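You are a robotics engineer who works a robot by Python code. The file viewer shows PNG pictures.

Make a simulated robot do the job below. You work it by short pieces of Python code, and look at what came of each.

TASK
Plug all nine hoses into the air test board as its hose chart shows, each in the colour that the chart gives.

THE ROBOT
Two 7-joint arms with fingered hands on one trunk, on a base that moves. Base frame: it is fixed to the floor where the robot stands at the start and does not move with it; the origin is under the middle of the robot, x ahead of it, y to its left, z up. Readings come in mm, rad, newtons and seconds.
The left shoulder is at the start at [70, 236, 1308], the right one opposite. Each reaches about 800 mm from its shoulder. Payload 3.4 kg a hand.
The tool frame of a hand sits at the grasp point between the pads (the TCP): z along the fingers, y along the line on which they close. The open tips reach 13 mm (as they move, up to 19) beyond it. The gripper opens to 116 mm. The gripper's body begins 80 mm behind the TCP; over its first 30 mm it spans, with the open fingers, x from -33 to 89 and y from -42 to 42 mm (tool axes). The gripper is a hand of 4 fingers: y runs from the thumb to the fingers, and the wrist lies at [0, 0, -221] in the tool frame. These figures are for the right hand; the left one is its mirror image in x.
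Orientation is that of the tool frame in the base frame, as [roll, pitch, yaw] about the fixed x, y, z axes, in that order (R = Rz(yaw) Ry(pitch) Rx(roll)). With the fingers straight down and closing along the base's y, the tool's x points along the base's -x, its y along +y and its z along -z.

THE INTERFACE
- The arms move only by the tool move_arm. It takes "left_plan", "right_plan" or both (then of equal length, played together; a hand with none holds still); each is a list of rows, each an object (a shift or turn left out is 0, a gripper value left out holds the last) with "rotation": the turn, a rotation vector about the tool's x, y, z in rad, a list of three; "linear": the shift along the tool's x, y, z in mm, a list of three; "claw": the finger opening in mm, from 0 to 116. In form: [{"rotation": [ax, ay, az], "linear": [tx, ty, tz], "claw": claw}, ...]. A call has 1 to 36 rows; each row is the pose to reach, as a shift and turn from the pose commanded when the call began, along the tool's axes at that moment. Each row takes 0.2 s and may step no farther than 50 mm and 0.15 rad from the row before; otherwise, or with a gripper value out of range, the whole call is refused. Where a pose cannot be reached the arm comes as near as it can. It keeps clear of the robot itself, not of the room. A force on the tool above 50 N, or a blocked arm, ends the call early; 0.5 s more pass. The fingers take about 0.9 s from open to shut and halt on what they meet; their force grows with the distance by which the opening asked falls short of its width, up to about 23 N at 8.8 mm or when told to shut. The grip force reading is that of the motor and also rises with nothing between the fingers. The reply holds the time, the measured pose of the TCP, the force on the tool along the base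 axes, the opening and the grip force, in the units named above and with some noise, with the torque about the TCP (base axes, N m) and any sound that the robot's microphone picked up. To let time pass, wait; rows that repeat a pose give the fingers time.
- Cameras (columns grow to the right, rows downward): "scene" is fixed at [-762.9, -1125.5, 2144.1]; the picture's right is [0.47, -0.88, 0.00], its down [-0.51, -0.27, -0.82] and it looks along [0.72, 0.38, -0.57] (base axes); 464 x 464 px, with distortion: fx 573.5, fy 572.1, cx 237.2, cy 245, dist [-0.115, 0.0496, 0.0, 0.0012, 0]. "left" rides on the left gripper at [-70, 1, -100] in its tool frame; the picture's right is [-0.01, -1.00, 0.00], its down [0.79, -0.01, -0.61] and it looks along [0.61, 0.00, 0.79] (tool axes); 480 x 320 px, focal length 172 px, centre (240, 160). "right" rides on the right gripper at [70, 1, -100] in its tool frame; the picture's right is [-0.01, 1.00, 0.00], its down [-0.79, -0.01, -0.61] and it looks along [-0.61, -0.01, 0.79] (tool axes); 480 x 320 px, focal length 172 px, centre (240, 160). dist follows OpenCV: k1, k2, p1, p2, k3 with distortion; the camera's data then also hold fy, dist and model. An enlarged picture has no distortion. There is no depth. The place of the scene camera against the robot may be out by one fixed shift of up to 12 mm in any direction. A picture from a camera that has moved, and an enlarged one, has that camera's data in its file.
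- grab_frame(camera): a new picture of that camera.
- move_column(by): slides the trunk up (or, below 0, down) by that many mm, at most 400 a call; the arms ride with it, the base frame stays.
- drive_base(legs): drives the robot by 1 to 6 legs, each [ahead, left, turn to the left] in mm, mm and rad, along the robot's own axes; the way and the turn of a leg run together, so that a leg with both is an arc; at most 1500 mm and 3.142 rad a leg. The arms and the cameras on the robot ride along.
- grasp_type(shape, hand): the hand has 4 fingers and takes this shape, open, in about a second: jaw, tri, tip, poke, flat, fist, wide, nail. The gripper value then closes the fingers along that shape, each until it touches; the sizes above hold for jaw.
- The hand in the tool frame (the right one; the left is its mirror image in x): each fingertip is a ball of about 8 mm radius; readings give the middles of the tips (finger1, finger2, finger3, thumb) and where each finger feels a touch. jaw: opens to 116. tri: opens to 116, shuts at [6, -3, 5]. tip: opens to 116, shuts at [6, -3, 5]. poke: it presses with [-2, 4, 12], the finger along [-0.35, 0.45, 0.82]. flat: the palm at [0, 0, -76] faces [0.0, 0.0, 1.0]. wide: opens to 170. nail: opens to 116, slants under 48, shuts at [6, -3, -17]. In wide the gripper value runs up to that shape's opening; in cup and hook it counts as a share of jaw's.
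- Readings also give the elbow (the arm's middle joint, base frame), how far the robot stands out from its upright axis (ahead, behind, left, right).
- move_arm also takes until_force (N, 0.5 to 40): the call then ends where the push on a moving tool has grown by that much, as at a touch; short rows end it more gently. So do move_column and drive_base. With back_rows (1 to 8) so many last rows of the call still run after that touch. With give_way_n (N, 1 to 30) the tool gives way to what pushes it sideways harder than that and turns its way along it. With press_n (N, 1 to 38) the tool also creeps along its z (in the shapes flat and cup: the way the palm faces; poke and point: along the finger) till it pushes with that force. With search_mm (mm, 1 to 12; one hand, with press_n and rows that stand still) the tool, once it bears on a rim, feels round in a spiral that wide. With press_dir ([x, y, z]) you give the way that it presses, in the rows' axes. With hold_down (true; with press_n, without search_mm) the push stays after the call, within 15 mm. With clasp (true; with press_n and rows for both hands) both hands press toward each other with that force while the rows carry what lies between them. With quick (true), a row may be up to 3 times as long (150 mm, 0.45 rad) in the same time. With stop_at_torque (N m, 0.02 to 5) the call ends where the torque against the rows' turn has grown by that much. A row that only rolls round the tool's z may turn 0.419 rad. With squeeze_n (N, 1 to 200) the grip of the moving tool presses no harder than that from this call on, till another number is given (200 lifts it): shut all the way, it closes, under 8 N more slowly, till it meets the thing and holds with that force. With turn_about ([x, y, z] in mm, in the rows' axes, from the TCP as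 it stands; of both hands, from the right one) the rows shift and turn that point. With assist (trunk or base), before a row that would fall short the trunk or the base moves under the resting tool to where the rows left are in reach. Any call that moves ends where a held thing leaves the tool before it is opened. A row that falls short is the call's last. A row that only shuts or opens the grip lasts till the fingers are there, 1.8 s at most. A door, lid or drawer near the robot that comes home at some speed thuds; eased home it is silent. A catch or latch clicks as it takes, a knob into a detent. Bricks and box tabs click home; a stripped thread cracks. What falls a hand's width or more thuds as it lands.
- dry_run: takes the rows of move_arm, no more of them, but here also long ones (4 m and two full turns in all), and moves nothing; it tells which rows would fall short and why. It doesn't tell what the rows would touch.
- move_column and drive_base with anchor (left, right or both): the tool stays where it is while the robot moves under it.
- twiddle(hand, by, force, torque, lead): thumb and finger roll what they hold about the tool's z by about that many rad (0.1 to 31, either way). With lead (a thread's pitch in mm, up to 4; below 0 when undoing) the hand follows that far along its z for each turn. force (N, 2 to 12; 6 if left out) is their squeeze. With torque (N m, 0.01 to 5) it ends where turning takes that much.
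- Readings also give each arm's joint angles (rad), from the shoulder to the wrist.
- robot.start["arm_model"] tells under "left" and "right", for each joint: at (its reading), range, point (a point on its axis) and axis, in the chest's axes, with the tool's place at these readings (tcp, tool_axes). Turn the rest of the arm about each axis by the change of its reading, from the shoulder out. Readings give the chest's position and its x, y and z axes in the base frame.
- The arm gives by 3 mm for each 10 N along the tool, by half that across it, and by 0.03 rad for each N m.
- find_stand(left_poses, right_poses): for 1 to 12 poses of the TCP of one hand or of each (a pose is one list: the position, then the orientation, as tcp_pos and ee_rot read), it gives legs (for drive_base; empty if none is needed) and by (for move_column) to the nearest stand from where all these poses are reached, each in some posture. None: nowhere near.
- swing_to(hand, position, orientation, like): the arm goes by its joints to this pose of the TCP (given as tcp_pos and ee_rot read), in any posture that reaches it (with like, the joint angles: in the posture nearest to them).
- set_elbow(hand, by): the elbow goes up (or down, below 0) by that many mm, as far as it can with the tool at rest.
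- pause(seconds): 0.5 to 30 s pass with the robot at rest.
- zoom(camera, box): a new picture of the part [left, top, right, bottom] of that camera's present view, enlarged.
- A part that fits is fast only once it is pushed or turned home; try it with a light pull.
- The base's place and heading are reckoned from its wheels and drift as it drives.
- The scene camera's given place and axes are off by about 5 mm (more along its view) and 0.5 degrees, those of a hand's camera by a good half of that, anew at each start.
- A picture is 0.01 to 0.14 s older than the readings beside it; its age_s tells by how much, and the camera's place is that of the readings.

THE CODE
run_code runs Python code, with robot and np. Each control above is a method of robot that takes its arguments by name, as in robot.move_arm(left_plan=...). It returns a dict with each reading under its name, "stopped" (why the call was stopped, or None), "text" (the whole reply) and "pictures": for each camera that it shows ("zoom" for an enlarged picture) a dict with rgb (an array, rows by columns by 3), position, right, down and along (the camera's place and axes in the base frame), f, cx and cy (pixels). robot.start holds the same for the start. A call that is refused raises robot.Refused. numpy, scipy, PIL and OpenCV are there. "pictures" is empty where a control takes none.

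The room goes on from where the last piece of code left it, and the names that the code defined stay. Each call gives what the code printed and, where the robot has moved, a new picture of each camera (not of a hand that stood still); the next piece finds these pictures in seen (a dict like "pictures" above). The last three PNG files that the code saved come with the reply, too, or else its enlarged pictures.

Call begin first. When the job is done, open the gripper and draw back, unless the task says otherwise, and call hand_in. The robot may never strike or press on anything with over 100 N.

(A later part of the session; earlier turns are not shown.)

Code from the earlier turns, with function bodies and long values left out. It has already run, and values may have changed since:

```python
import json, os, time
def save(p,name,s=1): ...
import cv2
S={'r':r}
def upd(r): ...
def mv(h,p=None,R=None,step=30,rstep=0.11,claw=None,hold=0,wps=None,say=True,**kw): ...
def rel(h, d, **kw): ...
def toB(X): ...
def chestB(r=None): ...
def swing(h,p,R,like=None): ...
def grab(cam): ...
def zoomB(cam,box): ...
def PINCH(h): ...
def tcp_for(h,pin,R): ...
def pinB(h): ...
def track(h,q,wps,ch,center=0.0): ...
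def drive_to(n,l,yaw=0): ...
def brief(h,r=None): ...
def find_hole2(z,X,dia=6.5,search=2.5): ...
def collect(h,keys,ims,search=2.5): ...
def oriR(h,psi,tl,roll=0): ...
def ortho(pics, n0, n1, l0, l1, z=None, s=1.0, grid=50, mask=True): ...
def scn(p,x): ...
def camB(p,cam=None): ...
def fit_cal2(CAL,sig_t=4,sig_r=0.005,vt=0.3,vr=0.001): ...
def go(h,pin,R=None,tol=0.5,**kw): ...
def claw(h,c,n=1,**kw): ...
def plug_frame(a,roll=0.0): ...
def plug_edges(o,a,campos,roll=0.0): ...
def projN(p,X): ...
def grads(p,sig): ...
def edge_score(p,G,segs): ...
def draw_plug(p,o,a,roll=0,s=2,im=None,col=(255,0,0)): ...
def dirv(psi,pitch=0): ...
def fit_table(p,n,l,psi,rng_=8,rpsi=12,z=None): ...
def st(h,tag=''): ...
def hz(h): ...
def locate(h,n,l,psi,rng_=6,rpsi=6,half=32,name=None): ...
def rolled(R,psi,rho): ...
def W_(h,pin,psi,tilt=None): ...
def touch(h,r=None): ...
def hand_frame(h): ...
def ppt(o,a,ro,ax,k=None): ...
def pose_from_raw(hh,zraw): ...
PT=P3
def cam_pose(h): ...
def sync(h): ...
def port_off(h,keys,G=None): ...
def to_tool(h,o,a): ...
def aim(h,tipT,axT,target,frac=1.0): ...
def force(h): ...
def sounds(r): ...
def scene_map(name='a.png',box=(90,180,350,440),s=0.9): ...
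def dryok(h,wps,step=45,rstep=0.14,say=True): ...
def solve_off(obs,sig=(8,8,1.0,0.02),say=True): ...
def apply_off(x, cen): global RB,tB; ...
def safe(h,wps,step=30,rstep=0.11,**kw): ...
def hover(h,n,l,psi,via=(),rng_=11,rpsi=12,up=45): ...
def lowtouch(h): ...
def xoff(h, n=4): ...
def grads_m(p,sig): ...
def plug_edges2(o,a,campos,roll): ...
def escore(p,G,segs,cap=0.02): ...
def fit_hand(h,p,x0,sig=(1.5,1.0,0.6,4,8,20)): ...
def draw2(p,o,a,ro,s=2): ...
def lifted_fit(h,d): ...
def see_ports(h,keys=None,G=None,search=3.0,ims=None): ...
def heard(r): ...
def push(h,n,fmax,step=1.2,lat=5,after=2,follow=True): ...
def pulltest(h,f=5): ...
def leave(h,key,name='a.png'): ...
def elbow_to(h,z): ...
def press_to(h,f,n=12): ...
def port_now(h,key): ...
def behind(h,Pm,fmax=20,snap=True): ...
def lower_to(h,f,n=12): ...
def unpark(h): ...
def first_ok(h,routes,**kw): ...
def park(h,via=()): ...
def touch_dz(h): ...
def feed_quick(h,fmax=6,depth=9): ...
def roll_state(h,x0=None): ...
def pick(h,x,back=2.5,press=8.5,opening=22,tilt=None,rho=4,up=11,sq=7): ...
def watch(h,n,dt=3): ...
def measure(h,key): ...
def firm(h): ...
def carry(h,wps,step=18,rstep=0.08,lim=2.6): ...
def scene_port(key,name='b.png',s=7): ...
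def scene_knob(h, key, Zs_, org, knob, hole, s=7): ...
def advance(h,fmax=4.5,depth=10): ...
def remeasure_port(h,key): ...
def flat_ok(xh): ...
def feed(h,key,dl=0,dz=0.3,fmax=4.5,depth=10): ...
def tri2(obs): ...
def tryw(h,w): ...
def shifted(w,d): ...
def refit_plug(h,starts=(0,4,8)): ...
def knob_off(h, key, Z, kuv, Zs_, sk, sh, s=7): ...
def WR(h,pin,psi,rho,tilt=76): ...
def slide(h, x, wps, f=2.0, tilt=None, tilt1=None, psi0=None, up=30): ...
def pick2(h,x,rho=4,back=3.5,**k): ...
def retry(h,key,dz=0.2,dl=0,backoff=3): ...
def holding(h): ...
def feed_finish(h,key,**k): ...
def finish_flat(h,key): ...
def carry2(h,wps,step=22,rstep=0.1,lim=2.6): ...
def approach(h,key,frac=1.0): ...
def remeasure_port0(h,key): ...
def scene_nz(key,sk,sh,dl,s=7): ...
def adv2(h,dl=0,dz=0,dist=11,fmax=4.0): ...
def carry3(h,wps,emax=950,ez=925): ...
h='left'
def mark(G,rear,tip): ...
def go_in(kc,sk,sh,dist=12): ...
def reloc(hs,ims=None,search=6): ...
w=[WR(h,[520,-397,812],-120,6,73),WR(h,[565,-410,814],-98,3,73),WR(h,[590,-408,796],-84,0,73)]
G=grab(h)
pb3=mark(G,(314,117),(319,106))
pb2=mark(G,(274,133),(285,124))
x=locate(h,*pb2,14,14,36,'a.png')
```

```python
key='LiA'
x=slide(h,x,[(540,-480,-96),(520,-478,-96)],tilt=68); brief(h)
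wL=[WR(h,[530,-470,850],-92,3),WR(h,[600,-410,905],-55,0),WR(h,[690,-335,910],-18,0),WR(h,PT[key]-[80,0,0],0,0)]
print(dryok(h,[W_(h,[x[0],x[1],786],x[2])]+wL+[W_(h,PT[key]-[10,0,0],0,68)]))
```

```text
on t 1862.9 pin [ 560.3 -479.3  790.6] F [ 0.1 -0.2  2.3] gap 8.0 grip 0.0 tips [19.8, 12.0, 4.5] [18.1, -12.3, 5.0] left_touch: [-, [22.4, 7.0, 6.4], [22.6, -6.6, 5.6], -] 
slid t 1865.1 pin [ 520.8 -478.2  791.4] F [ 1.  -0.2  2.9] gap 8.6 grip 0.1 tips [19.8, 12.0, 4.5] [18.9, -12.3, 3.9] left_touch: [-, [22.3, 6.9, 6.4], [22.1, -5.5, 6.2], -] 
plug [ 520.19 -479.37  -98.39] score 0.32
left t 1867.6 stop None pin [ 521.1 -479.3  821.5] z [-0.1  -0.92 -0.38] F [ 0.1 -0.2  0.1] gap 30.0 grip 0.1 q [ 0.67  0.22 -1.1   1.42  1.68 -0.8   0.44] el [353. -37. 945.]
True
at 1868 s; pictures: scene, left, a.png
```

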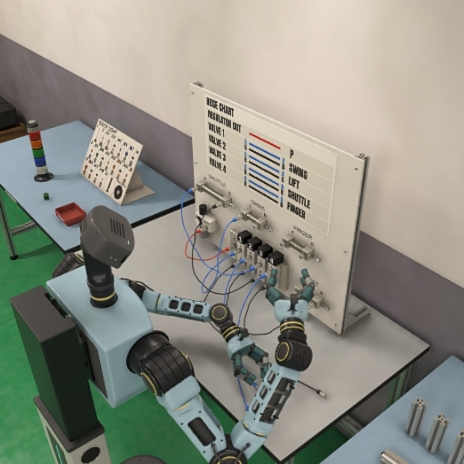

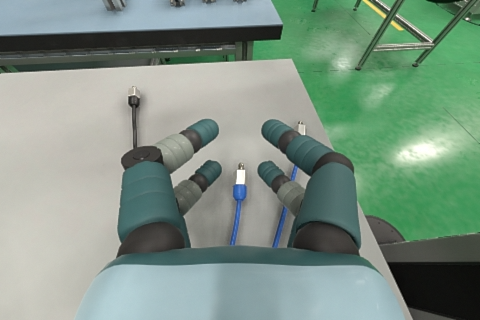

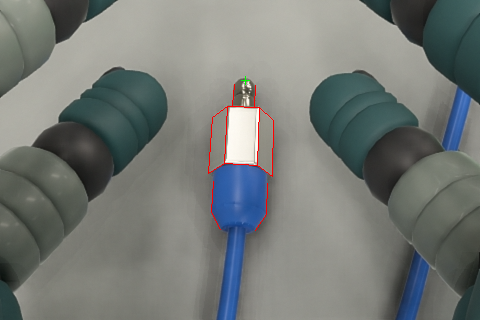

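```python
elbow_to(h,920)
xh=pick2(h,x,rho=4,back=4); print(xh,flat_ok(xh))
if flat_ok(xh):
    os.replace('a.png','b.png')
    ok=carry3(h,wL,emax=945,ez=915); print(ok)
    if ok: print(measure(h,key))
```

```text
left t 1868.6 stop None pin [ 521.1 -479.3  821.5] z [-0.1  -0.92 -0.38] F [ 0.4  0.2 -0.2] gap 29.7 grip 0.1 q [ 0.55  0.14 -0.92  1.42  1.51 -0.93  0.44] el [330. -56. 924.]
refit [ 521.1  -478.3   -98.18] 0.328
down t 1874.2 pin [ 520.1 -474.9  787.4] F [-0.2 -0.2  8.4] gap 22.8 grip 0.0 tips [18.4, 19.4, 5.0] [18.6, -18.6, 3.8] left_touch: [-, -, [24.6, -19.8, 12.3], -] 
closed t 1875.6 pin [ 520.5 -474.4  788. ] F [-2.   1.1  8.3] gap 9.3 grip 0.1 tips [19.6, 12.9, 5.0] [18.4, -17.2, 5.8] left_touch: [-, [19.8, 5.9, 5.2], [22.9, -16.6, 12.6], -] 
offset -0.01249999999999929
 t 1881.0 pin [ 522.6 -474.2  794.1] F [ 0.  -0.4 -0.2] gap 7.3 grip 6.9 tips [19.2, 12.8, 5.1] [18.9, -12.9, 5.0] left_touch: [-, [20.0, 7.9, 5.3], [18.4, -7.1, 5.5], -] 
   in hand [ 1.99  0.45  0.48 -0.91  0.37 33.95]
[ 1.99  0.45  0.48 -0.91  0.37 33.95] True
  t 1882.2 at [ 529. -468.  850.] F [-0.4 -0.7 -0.9] dz 0.0 xh [  2.11   0.86   0.41  -1.72   1.2  -13.77] 0.61 [] 
  t 1884.1 at [ 602. -412.  906.] F [-0.3  0.7  0.4] dz -0.2 xh [  2.21   1.09   0.27  -1.7    2.9  -25.41] 0.62 [] 
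  t 1886.4 at [ 691. -334.  910.] F [-0.6 -0.2 -0.7] dz 0.1 xh [  2.2    0.62   0.56  -0.01   5.09 -26.84] 0.63 [] 
  t 1888.2 at [ 740. -314.  890.] F [ 0.4 -0.1 -0.4] dz 0.5 xh [  2.55   0.52   0.6    0.23   4.18 -26.94] 0.57 [] 
left t 1888.2 stop None pin [ 739.6 -314.4  890.2] z [ 0.97 -0.   -0.24] F [ 0.4 -0.1 -0.4] gap 7.3 grip 6.7 q [ 0.35 -0.14 -0.65  1.51 -0.83 -0.86  2.49] el [ 288. -128.  903.]
True
 t 1888.8 pin [ 737.7 -314.1  891. ] F [-0.1  0.3 -0.2] gap 7.3 grip 6.7 tips [19.2, 12.8, 5.1] [18.8, -12.2, 4.8] left_touch: [-, [18.4, 7.4, 5.4], [18.3, -7.3, 5.1], -] 
ports ['LiA'] off [-0.65 -0.64 -0.1 ] yaw mrad 0.0 sd [1.29 0.19 0.91] 5.0 max px 0.0
in hand [  2.24   0.52   1.09   0.2    3.97 -26.94] 0.564
tip-port [-50.7    1.54   3.64] axis [ 1.   -0.    0.07]
0.5638125011699116
at 1889 s; pictures: scene, left, b.png, c.png, a.png
```

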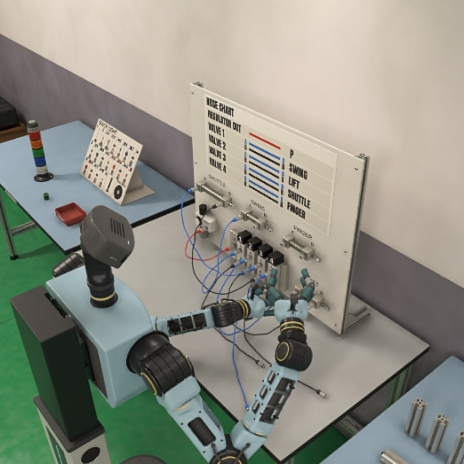

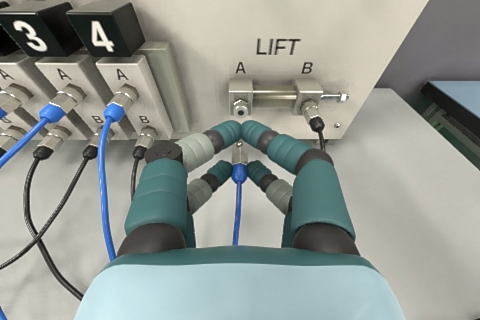

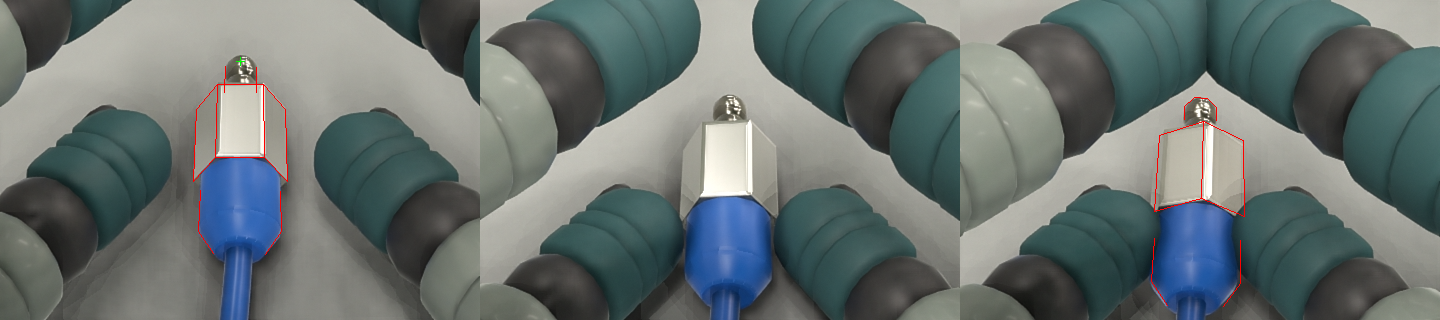

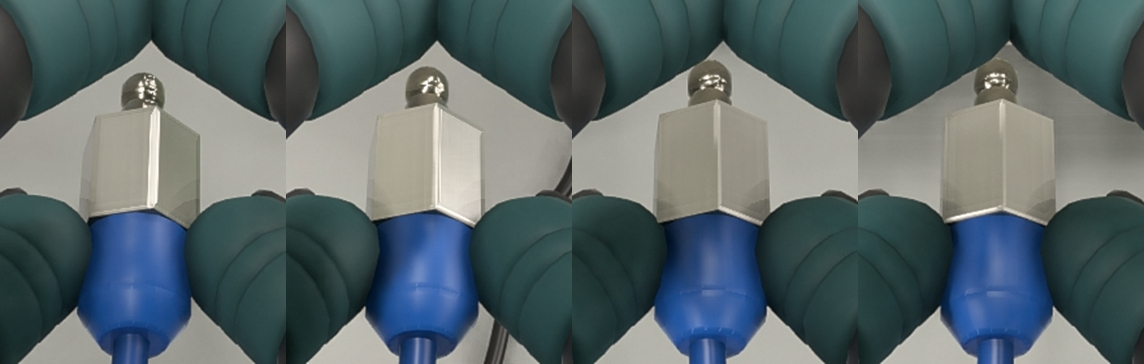

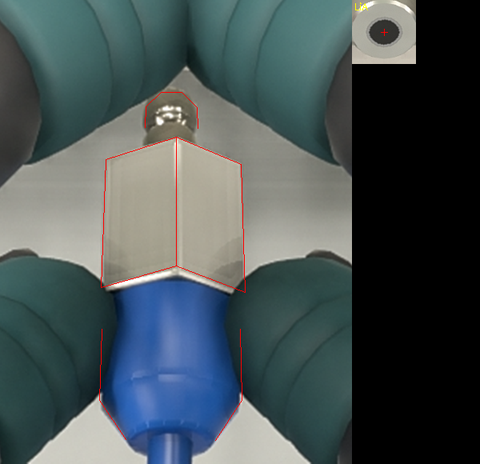

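```python
e=approach(h,key)
```

```text
t 1891.1 pin [ 786.6 -317.   888.4] F [-0.2  0.  -0.4] gap 7.3 grip 7.5 tips [19.2, 12.8, 5.1] [18.8, -12.2, 4.8] left_touch: [-, [18.4, 6.6, 5.0], [18.0, -6.9, 4.5], -] 
refit [  2.18   0.6    1.11  -0.02   5.31 -26.79] 0.546 0.549
stand-off [-3.71 -0.93  0.8 ]
hole px 232.39390251803238 77.47547170150862 tilt 72.22320505729195
at 1891 s; pictures: scene, left, a.png, b.png
```

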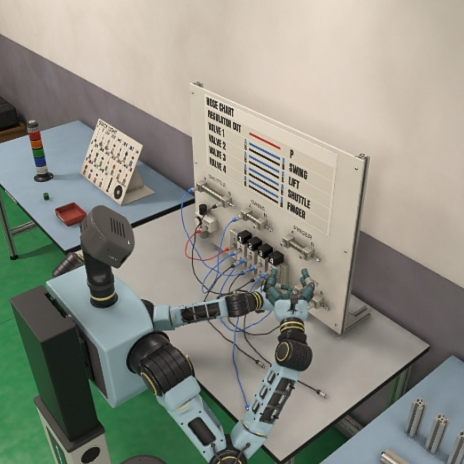

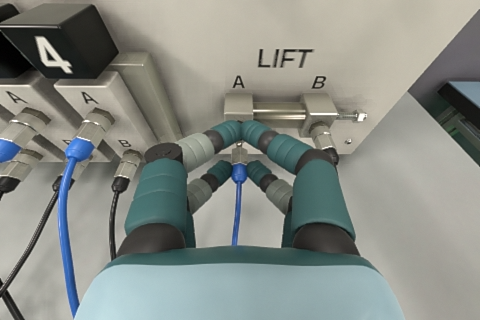

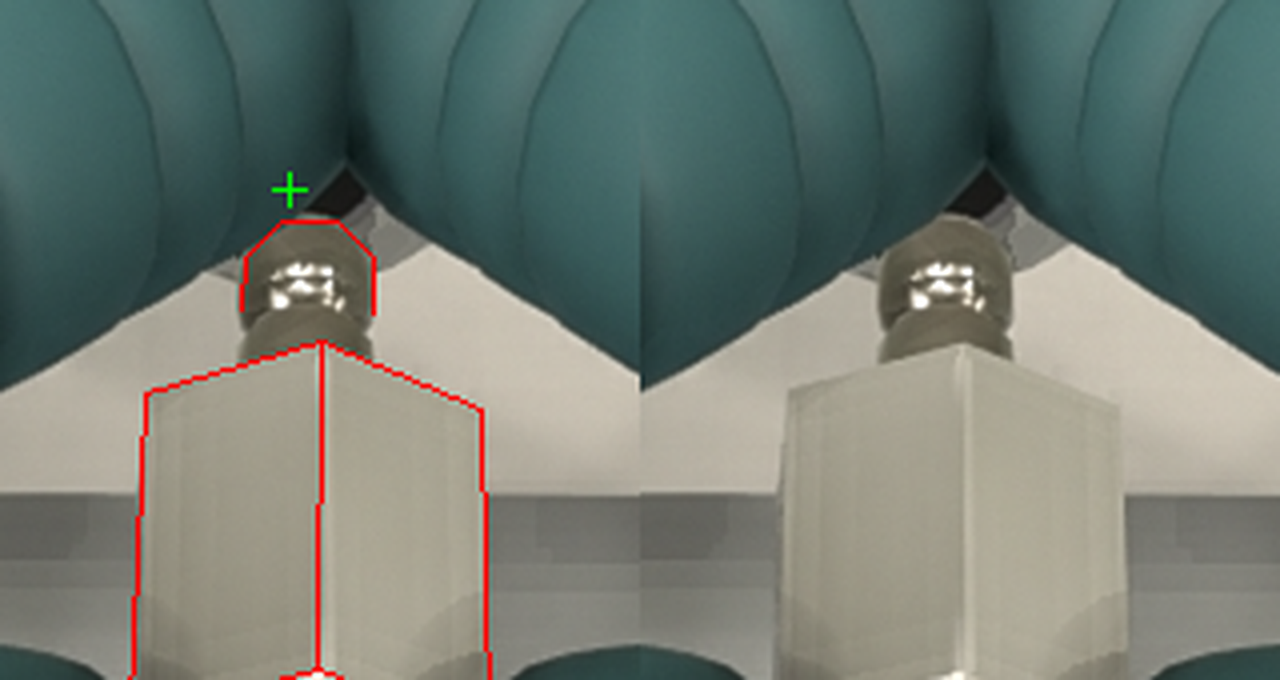

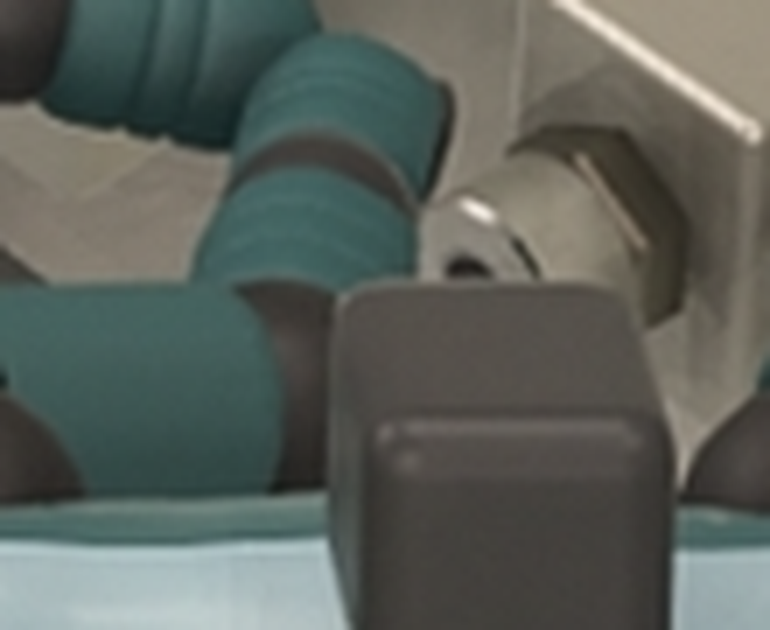

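```python
rel('right',[0,-8,-25],say=False)
sync(h); im=refit_plug(h,(0,3)); e=remeasure_port0(h,key); Z=S['Zn']=hz(h); u,v=projN(Z,S['P']); cv2.drawMarker(im,(int(u),int(v)),(0,255,0),0,8,1)
save(np.hstack([im[30:200,160:320],Z['rgb'][30:200,160:320]]),'a.png',4); S['Zs'],S['org']=scene_port(key)
```

```text
refit [  2.16   0.55   1.15  -0.03   5.33 -26.8 ] 0.538 0.54
stand-off [-3.75 -0.97  0.73]
at 1893 s; pictures: scene, right, a.png, b.png
```

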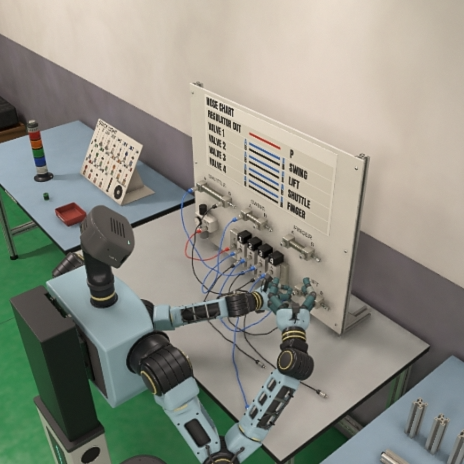

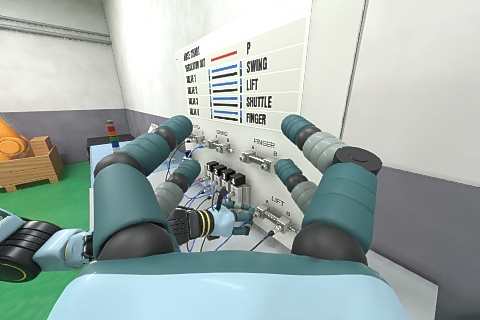

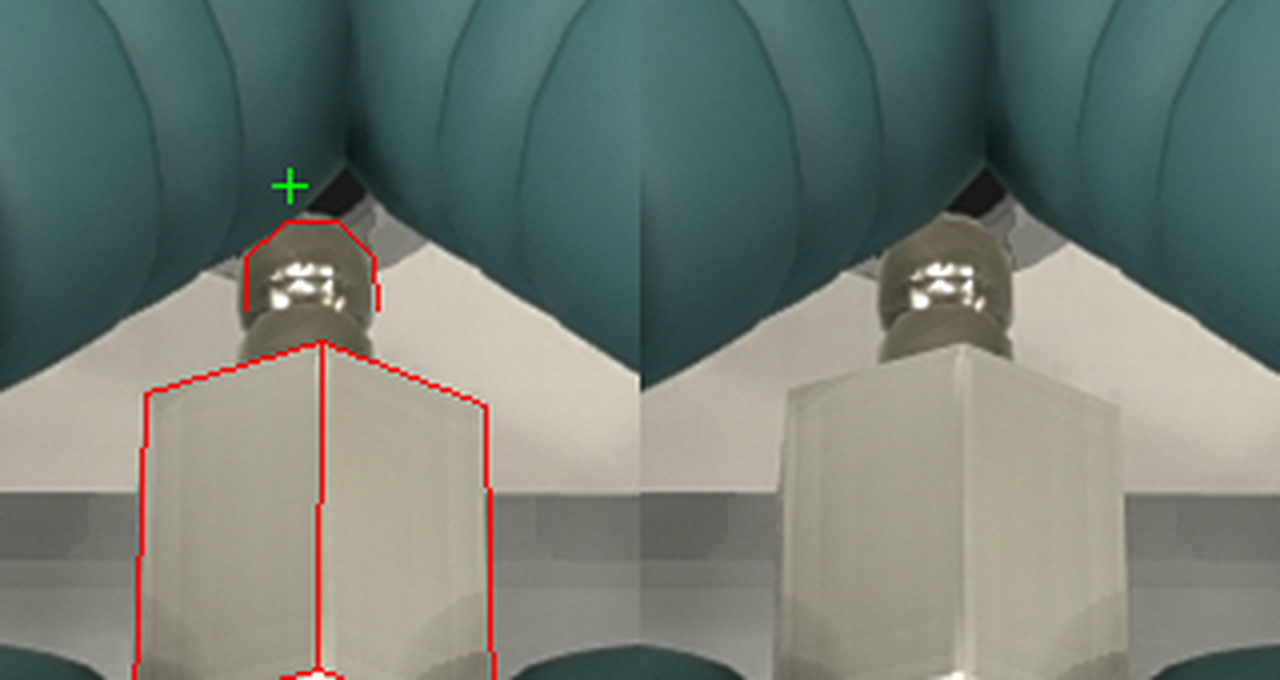

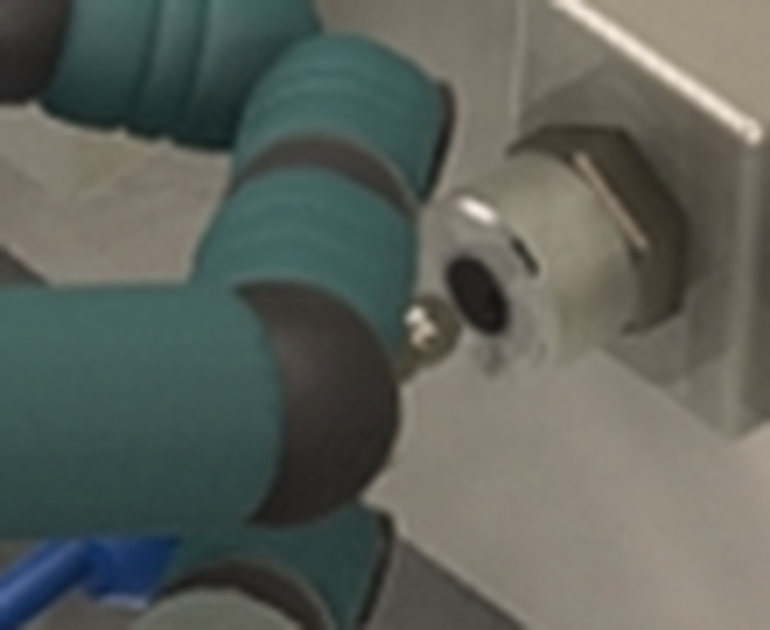

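```python
dd=go_in((947,283),(428,328),(477,295),dist=11)
```

```text
knob - hole [-6.17 -0.79  0.53] res [-0.01  0.4   0.27 -0.37]
scene only: knob-hole n,z [-6.31  0.41]
moved 7.0 tip [ 3.3  -1.13  0.76] [] [] stopped in row 14 (left hand): the force on the tool changed by as much as was asked; the commanded pose now lies on the row's line, as far along as the tool got
 t 1896.4 pin [ 793.7 -317.2  888.4] F [-2.4  0.1 -0.4] gap 7.4 grip 6.8 tips [18.2, 12.1, 3.6] [18.8, -12.2, 4.8] left_touch: [-, [19.3, 6.6, 5.1], [18.6, -6.9, 3.8], -]
at 1896 s; pictures: scene, left, a.png, b.png
```

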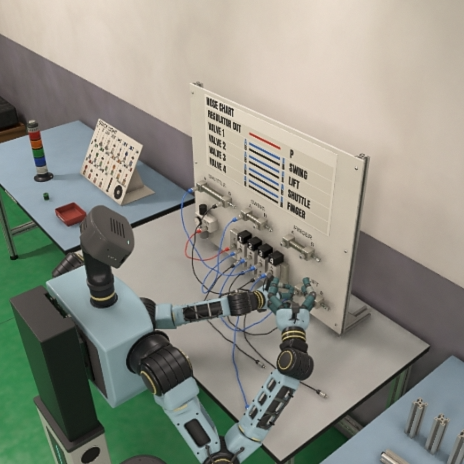

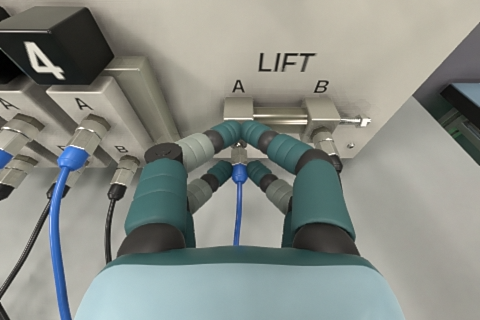

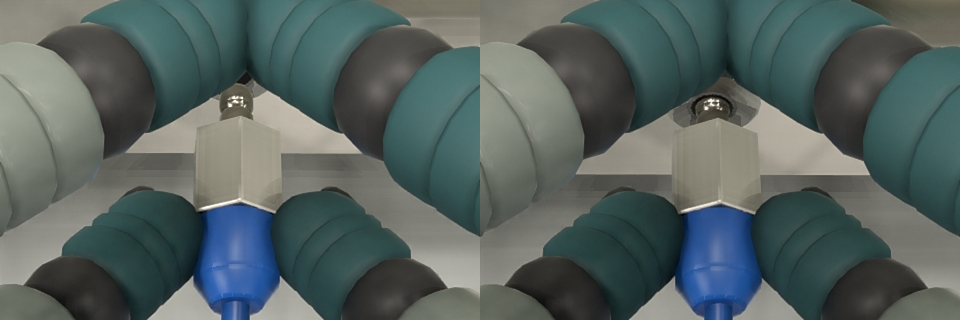

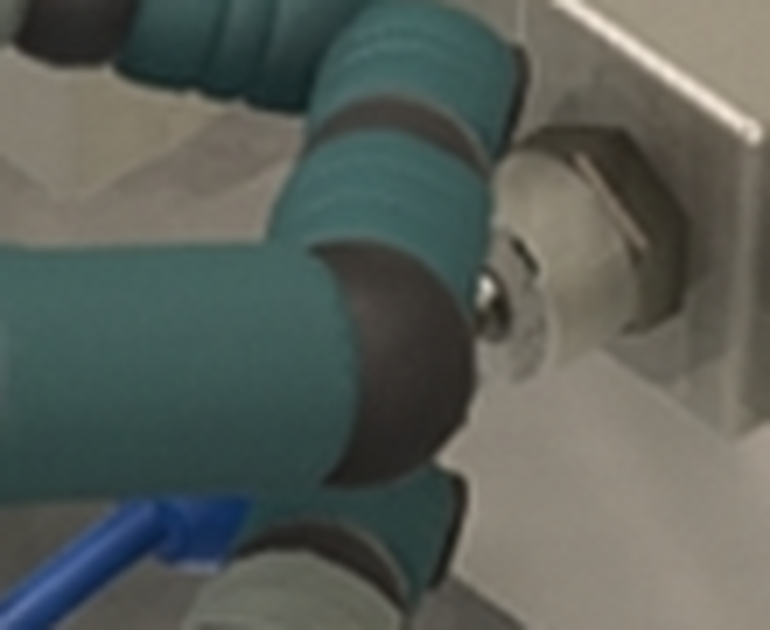

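```python
r=rel(h,[3,0.4,0.3],step=0.8,until_force=2.5,say=False); st(h)
print(finish_flat(h,key))
```

```text
t 1898.0 pin [ 792.8 -316.3  888.4] F [-2.5  0.1  0.3] gap 7.4 grip 6.8 tips [19.1, 11.9, 3.7] [18.8, -12.2, 4.8] left_touch: [-, [19.0, 7.3, 5.6], [17.9, -6.9, 3.9], -] stopped in row 4 (left hand): the force on the tool changed by as much as was asked; the commanded pose now lies on the row's line, as far along as the tool got
sq t 1903.1 pin [ 793.  -316.1  888.2] F [-1.   0.8 -0.2] gap 8.4 grip 23.0 tips [19.1, 11.9, 3.7] [19.2, -11.9, 3.1] left_touch: [-, [18.9, 6.3, 3.7], [18.4, -6.9, 4.8], -] 
-3.6/0.7/-0.9 | -4.9/0.9/-0.4 | -5.8/0.7/-0.4 | -7.2/0.7/-0.1 | -9.4/0.7/-0.2 | -10.2/1.0/0.5 | -12.6/1.2/0.7 | -13.9/1.4/0.2 | -15.8/2.3/-0.3 | -11.9/2.0/0.2 ['heard: snap'] | -12.8/1.4/0.2 | -14.8/1.0/0.5
 t 1911.7 pin [ 801.7 -315.5  890.3] F [-14.8   1.    0.5] gap 8.7 grip 22.7 tips [20.0, 11.4, 4.5] [19.2, -11.9, 3.1] left_touch: [-, [18.5, 7.0, 4.5], [19.0, -6.7, 4.2], -] 
pull [np.float64(-12.0), np.float64(-6.2), np.float64(-0.6), np.float64(3.7), np.float64(4.4), np.float64(4.5), np.float64(7.5)]
press [1.5, -4.1, -6.9, -11.7, -12.0, -14.2]
DONE ['1A', '1B', '2A', '2B', '3A', '3B', '4A', '4B', 'LiA', 'LiB', 'OUT', 'P', 'ShA', 'ShB', 'SwA']
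True
at 1926 s; pictures: scene, left, a.png
```

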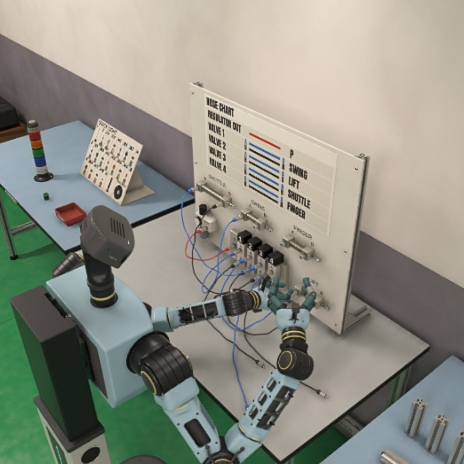

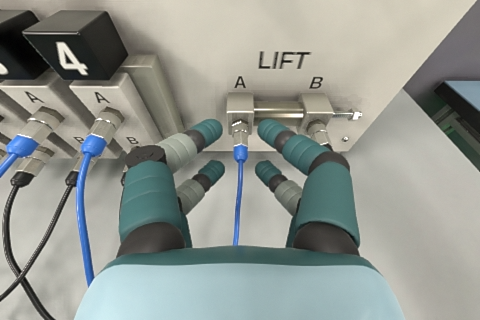

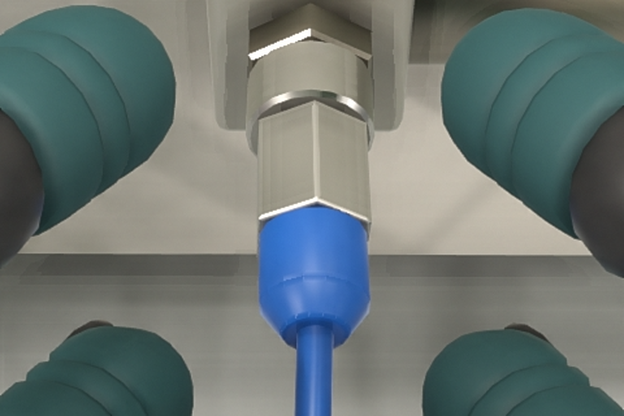

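```python
safe(h,[W_(h,[735,-318,935],-4,74),W_(h,[620,-350,960],-35,68),W_(h,[550,-380,930],-55,58)],claw=116,hold=1)
upd(robot.pause(seconds=0.5)); G=grab(h); save(G,'b.png',2.5); brief(h)
save(zoomB('scene',(170,240,340,430)),'a.png',1.8)
```

```text
left t 1928.5 stop None pin [ 549.5 -378.7  927.8] z [ 0.49 -0.69 -0.53] F [ 0.1 -0.   0.3] gap 115.9 grip 0.2 q [ 0.42  0.32 -0.79  2.17  0.53 -1.15  1.67] el [301.  -4. 914.]
left t 1929.0 stop None pin [ 549.7 -378.9  928.1] z [ 0.49 -0.69 -0.53] F [ 0.1  0.2 -0. ] gap 115.9 grip 0.1 q [ 0.42  0.32 -0.79  2.17  0.53 -1.15  1.67] el [301.  -4. 914.]
at 1929 s; pictures: scene, left, b.png, a.png
```

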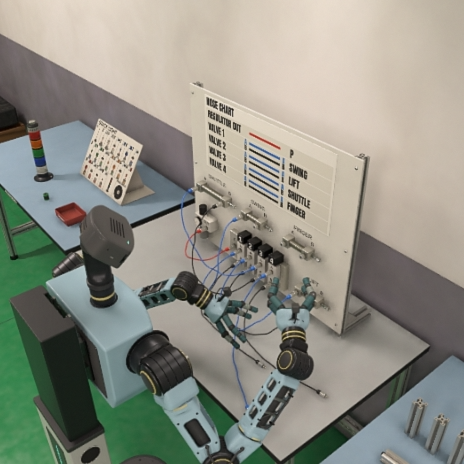

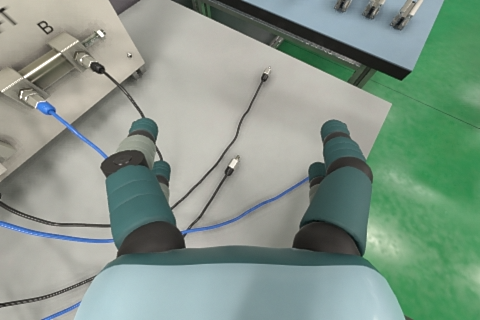

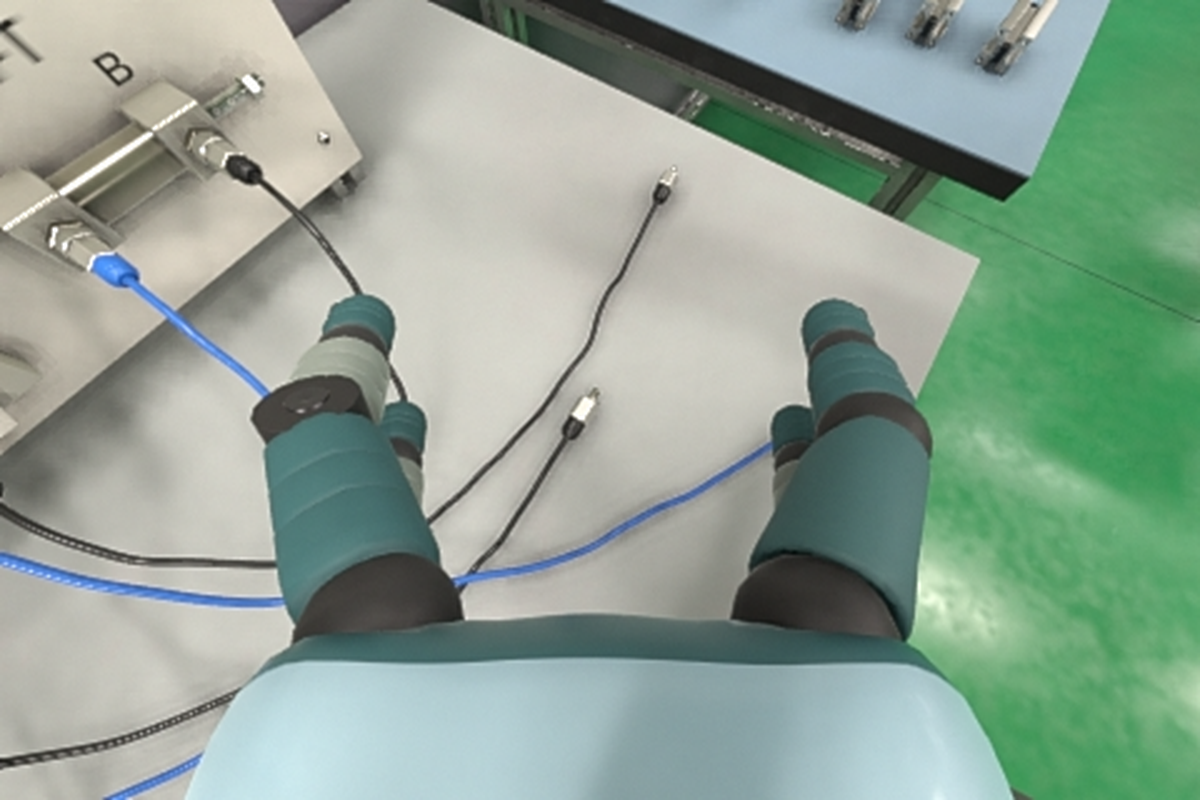

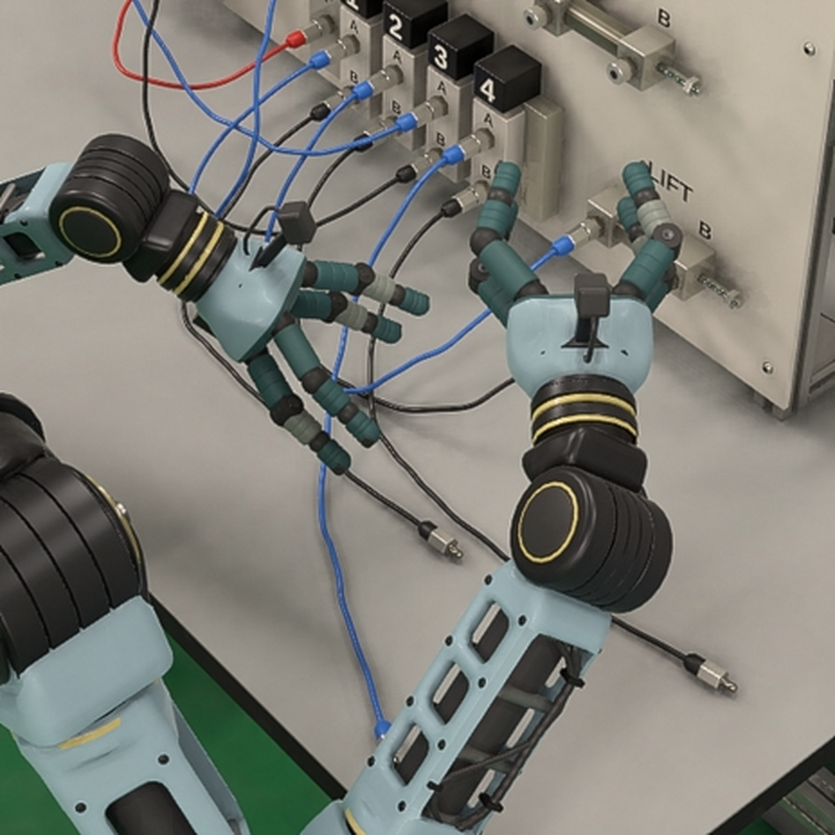

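```python
key='FiA'
safe(h,[W_(h,[480,-480,900],-90,70)],claw=40,hold=1); upd(robot.pause(seconds=0.5)); G=grab(h); save(G,'b.png',2); brief(h)
wF=[WR(h,[460,-505,860],-100,3),WR(h,[530,-410,975],-72,0),WR(h,[640,-305,1040],-32,0),WR(h,PT[key]-[84,0,4],0,0)]
print(dryok(h,[W_(h,[450,-512,835],-108),W_(h,[445,-525,786],-108)]+wF+[W_(h,PT[key]-[10,0,0],0,62)]), pinB('right'))
```

```text
left t 1930.9 stop None pin [ 480.2 -481.8  901.2] z [ 0.   -0.94 -0.34] F [-0.7  0.   0.4] gap 38.6 grip 0.1 q [ 0.5   0.26 -0.96  1.85  1.24 -0.84  0.9 ] el [318. -25. 918.]
left t 1931.4 stop None pin [ 480.3 -481.9  901.3] z [ 0.   -0.94 -0.34] F [-0.1 -0.   0.2] gap 40.7 grip 0.2 q [ 0.5   0.26 -0.96  1.85  1.24 -0.84  0.9 ] el [318. -25. 918.]
True [ 585.42 -528.88 1173.01]
at 1931 s; pictures: scene, left, b.png
```

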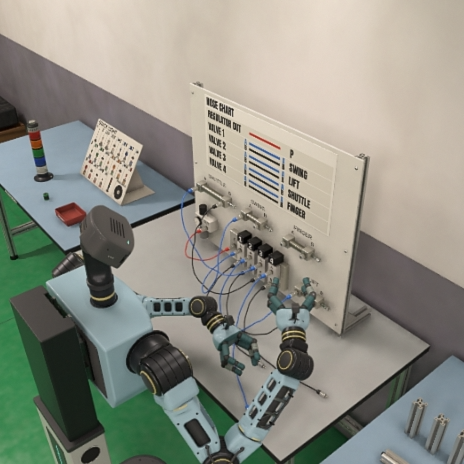

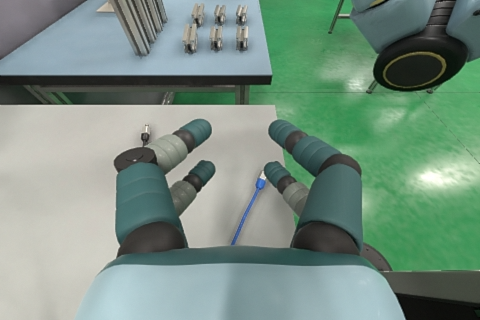

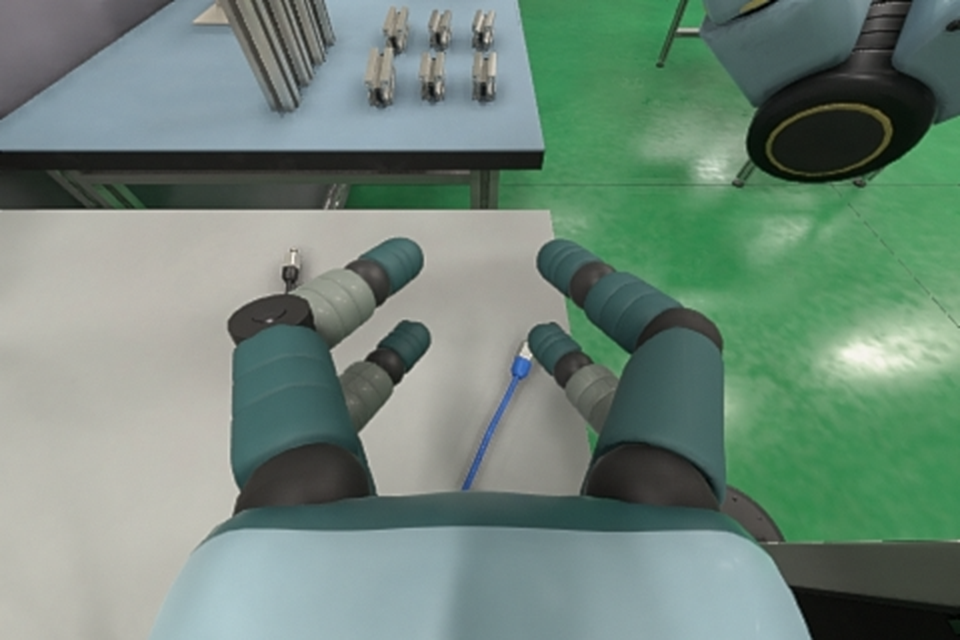

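```python
rel('right',[0,0,25],say=False)
p_=mark(G,(262,179),(266,167))
x=hover(h,p_[0],p_[1],-108,rng_=12,rpsi=12); brief(h); os.replace('a.png','b.png')
if abs(x[2]+108)<12:
    xh=pick2(h,x,rho=4,back=4); print(xh,flat_ok(xh))
    if flat_ok(xh):
        os.replace('a.png','b.png')
        ok=carry3(h,wF,emax=945,ez=915); print(ok)
        if ok: print(measure(h,key))
```

```text
[ 446.34 -532.02  786.  ] -109.96097788701188
left t 1933.6 stop None pin [ 449.  -517.6  830.6] z [-0.31 -0.92 -0.24] F [0.6 1.1 0.5] gap 29.4 grip 0.0 q [ 0.48  0.06 -0.96  1.38  1.68 -1.02  0.22] el [319. -81. 916.]
plug [ 447.19 -526.54 -114.07] score 0.303
left t 1934.1 stop None pin [ 449.  -517.4  830.6] z [-0.3  -0.92 -0.24] F [-0.2 -0.1  0.2] gap 29.4 grip 0.1 q [ 0.49  0.06 -0.96  1.38  1.68 -1.02  0.22] el [317. -77. 913.]
refit [ 446.52 -527.56 -113.94] 0.342
down t 1940.8 pin [ 446.7 -524.9  787.6] F [0.2 0.6 7.9] gap 22.1 grip 0.0 tips [19.1, 19.4, 4.6] [18.9, -19.0, 5.2] left_touch: [-, -, [23.9, -20.2, 11.7], -] 
closed t 1942.0 pin [ 447.7 -524.5  788. ] F [-1.6  1.3  8.1] gap 11.4 grip 6.8 tips [18.0, 10.9, 2.9] [19.2, -16.1, 4.0] left_touch: [-, [19.9, 6.0, 3.7], [22.4, -14.0, 9.1], -] 
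offset -0.5
 t 1947.5 pin [ 448.  -523.5  793.1] F [-0.2 -0.2 -0.1] gap 8.2 grip 7.0 tips [19.6, 12.4, 4.3] [18.9, -13.0, 5.3] left_touch: [-, [20.0, 7.0, 5.8], [18.1, -6.7, 5.1], -] 
   in hand [  2.25   0.57   0.54  -1.47  -0.95 -14.95]
 t 1950.5 pin [ 448.  -523.5  793.1] F [-0.1 -0.  -0.1] gap 8.2 grip 6.8 tips [19.6, 12.4, 4.3] [18.9, -13.0, 5.3] left_touch: [-, [20.3, 7.4, 4.7], [18.6, -6.9, 4.5], -] 
   in hand [  2.57   0.91   0.56  -2.29  -0.74 -24.73]
[  2.57   0.91   0.56  -2.29  -0.74 -24.73] True
  t 1951.8 at [ 461. -505.  860.] F [0.2 0.1 0.6] dz -0.2 xh [  2.59   0.82   0.44  -2.56   0.55 -24.74] 0.63 [] 
  t 1954.1 at [ 528. -412.  977.] F [ 0.4 -0.   0.3] dz -0.1 xh [  2.44   0.72   0.61  -2.05   1.79 -25.25] 0.64 [] 
  t 1956.2 at [ 641. -303. 1039.] F [ 0.7  0.3 -0.3] dz 0.4 xh [  2.38   0.54   0.67  -1.43   3.83 -25.91] 0.58 [] 
  t 1958.2 at [ 737. -247. 1053.] F [ 0.1  0.4 -0.6] dz 0.7 xh [  2.48   0.61   0.67  -1.02   7.33 -27.12] 0.53 [] 
left t 1958.2 stop None pin [ 736.9 -247.5 1053.2] z [ 0.97 -0.   -0.24] F [ 0.1  0.4 -0.6] gap 8.2 grip 7.1 q [ 0.55 -0.04 -0.54  1.89 -0.41 -1.22  2.09] el [337. -98. 931.]
True
 t 1959.0 pin [ 735.7 -246.8 1053.7] F [0.1 0.3 0.1] gap 8.2 grip 7.3 tips [19.0, 12.5, 5.2] [18.8, -13.4, 4.4] left_touch: [-, [19.0, 6.9, 4.6], [18.0, -6.8, 4.6], -] 
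ports ['SwB', 'FiA', 'FiB'] off [-2.19 -1.16 -0.38] yaw mrad 9.0 sd [0.23 0.13 0.16] 1.9 max px 0.9
in hand [  2.17   0.55   1.18  -0.78   7.45 -26.48] 0.524
tip-port [-52.85  -1.5    4.01] axis [ 0.99 -0.02  0.14]
0.5237420824714839
at 1959 s; pictures: scene, right, left, b.png, c.png, a.png
```

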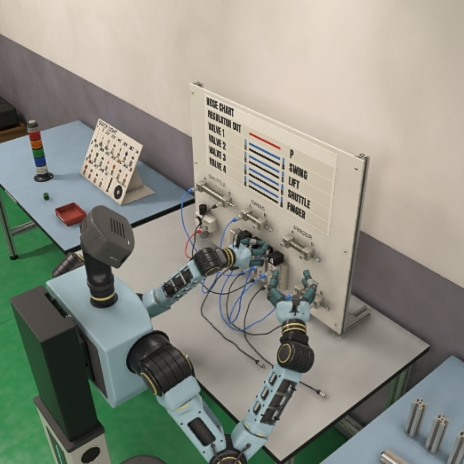

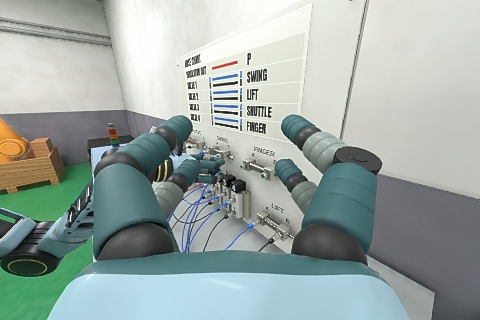

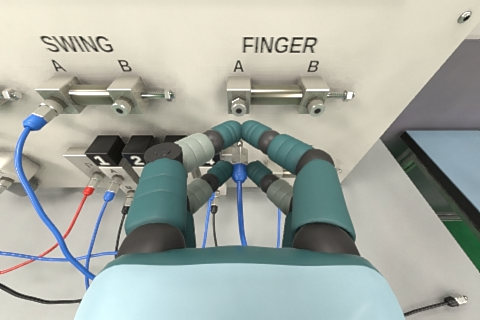

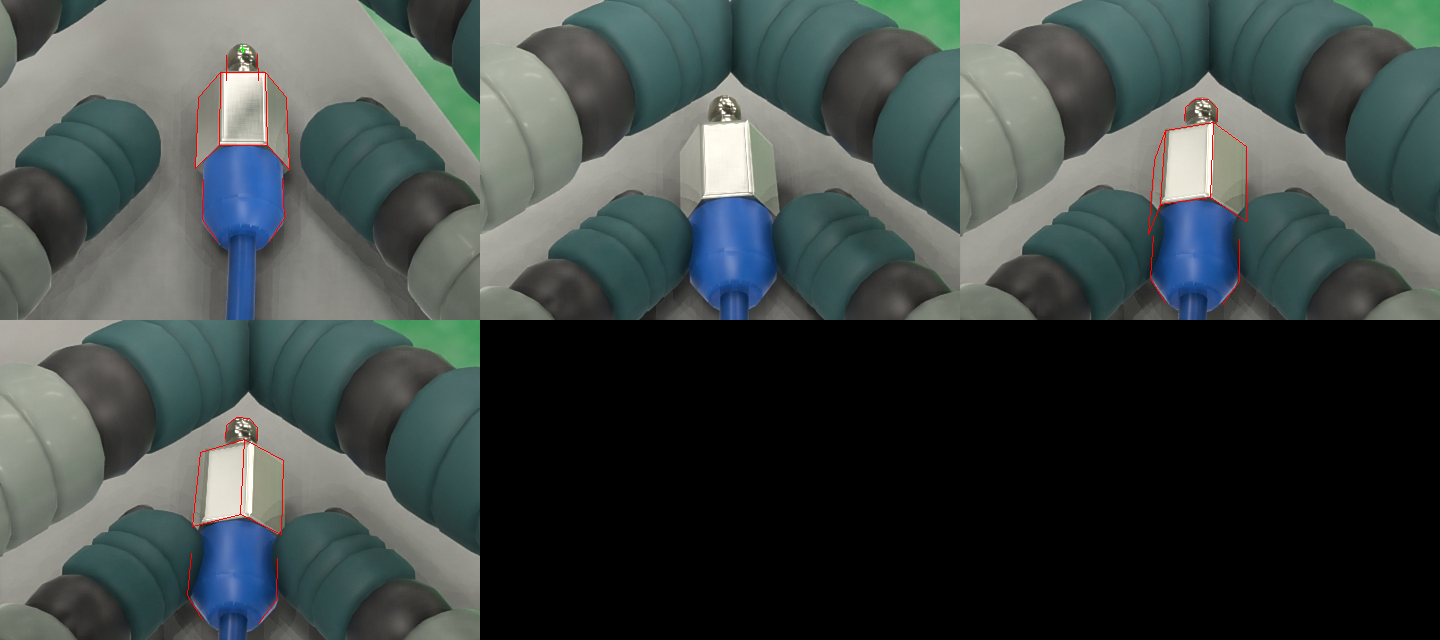

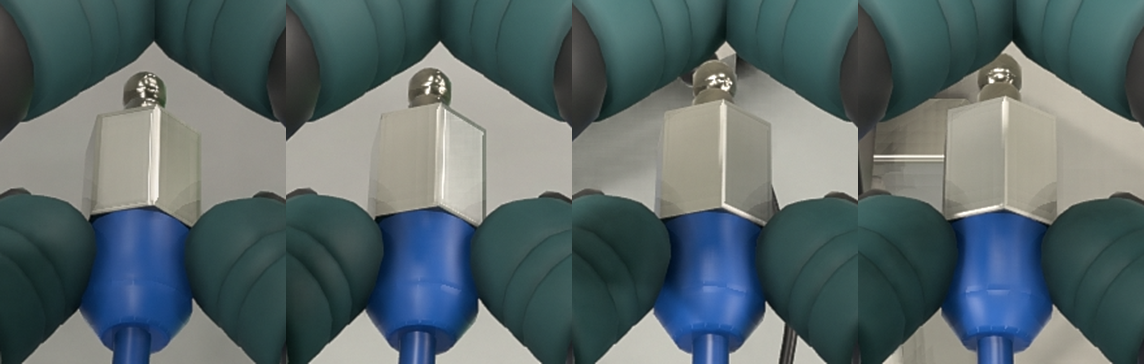

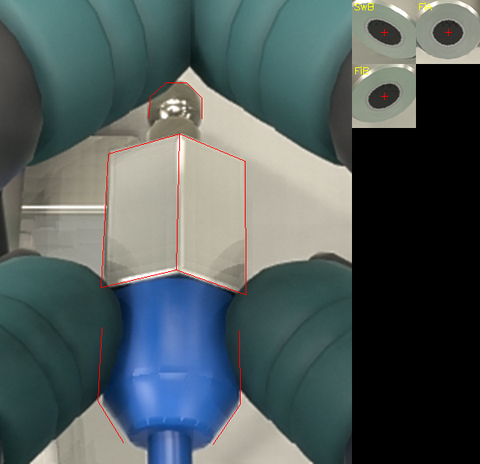

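```python
e=approach(h,key)
```

```text
t 1961.6 pin [ 785.  -243.9 1052.6] F [-0.1  0.  -0.4] gap 8.2 grip 7.0 tips [19.0, 12.5, 5.2] [18.8, -13.4, 4.4] left_touch: [-, [19.4, 6.9, 4.9], [17.7, -7.1, 3.6], -] 
refit [  2.49   0.54   1.23  -0.64   6.1  -26.55] 0.516 0.521
port now [-0.31  0.59  0.66] ['SwB', 'FiB']
stand-off [-3.77  2.21 -1.56]
hole px 252.71347654943537 64.63569941570007 tilt 68.61303320186668
at 1962 s; pictures: scene, left, a.png, b.png
```

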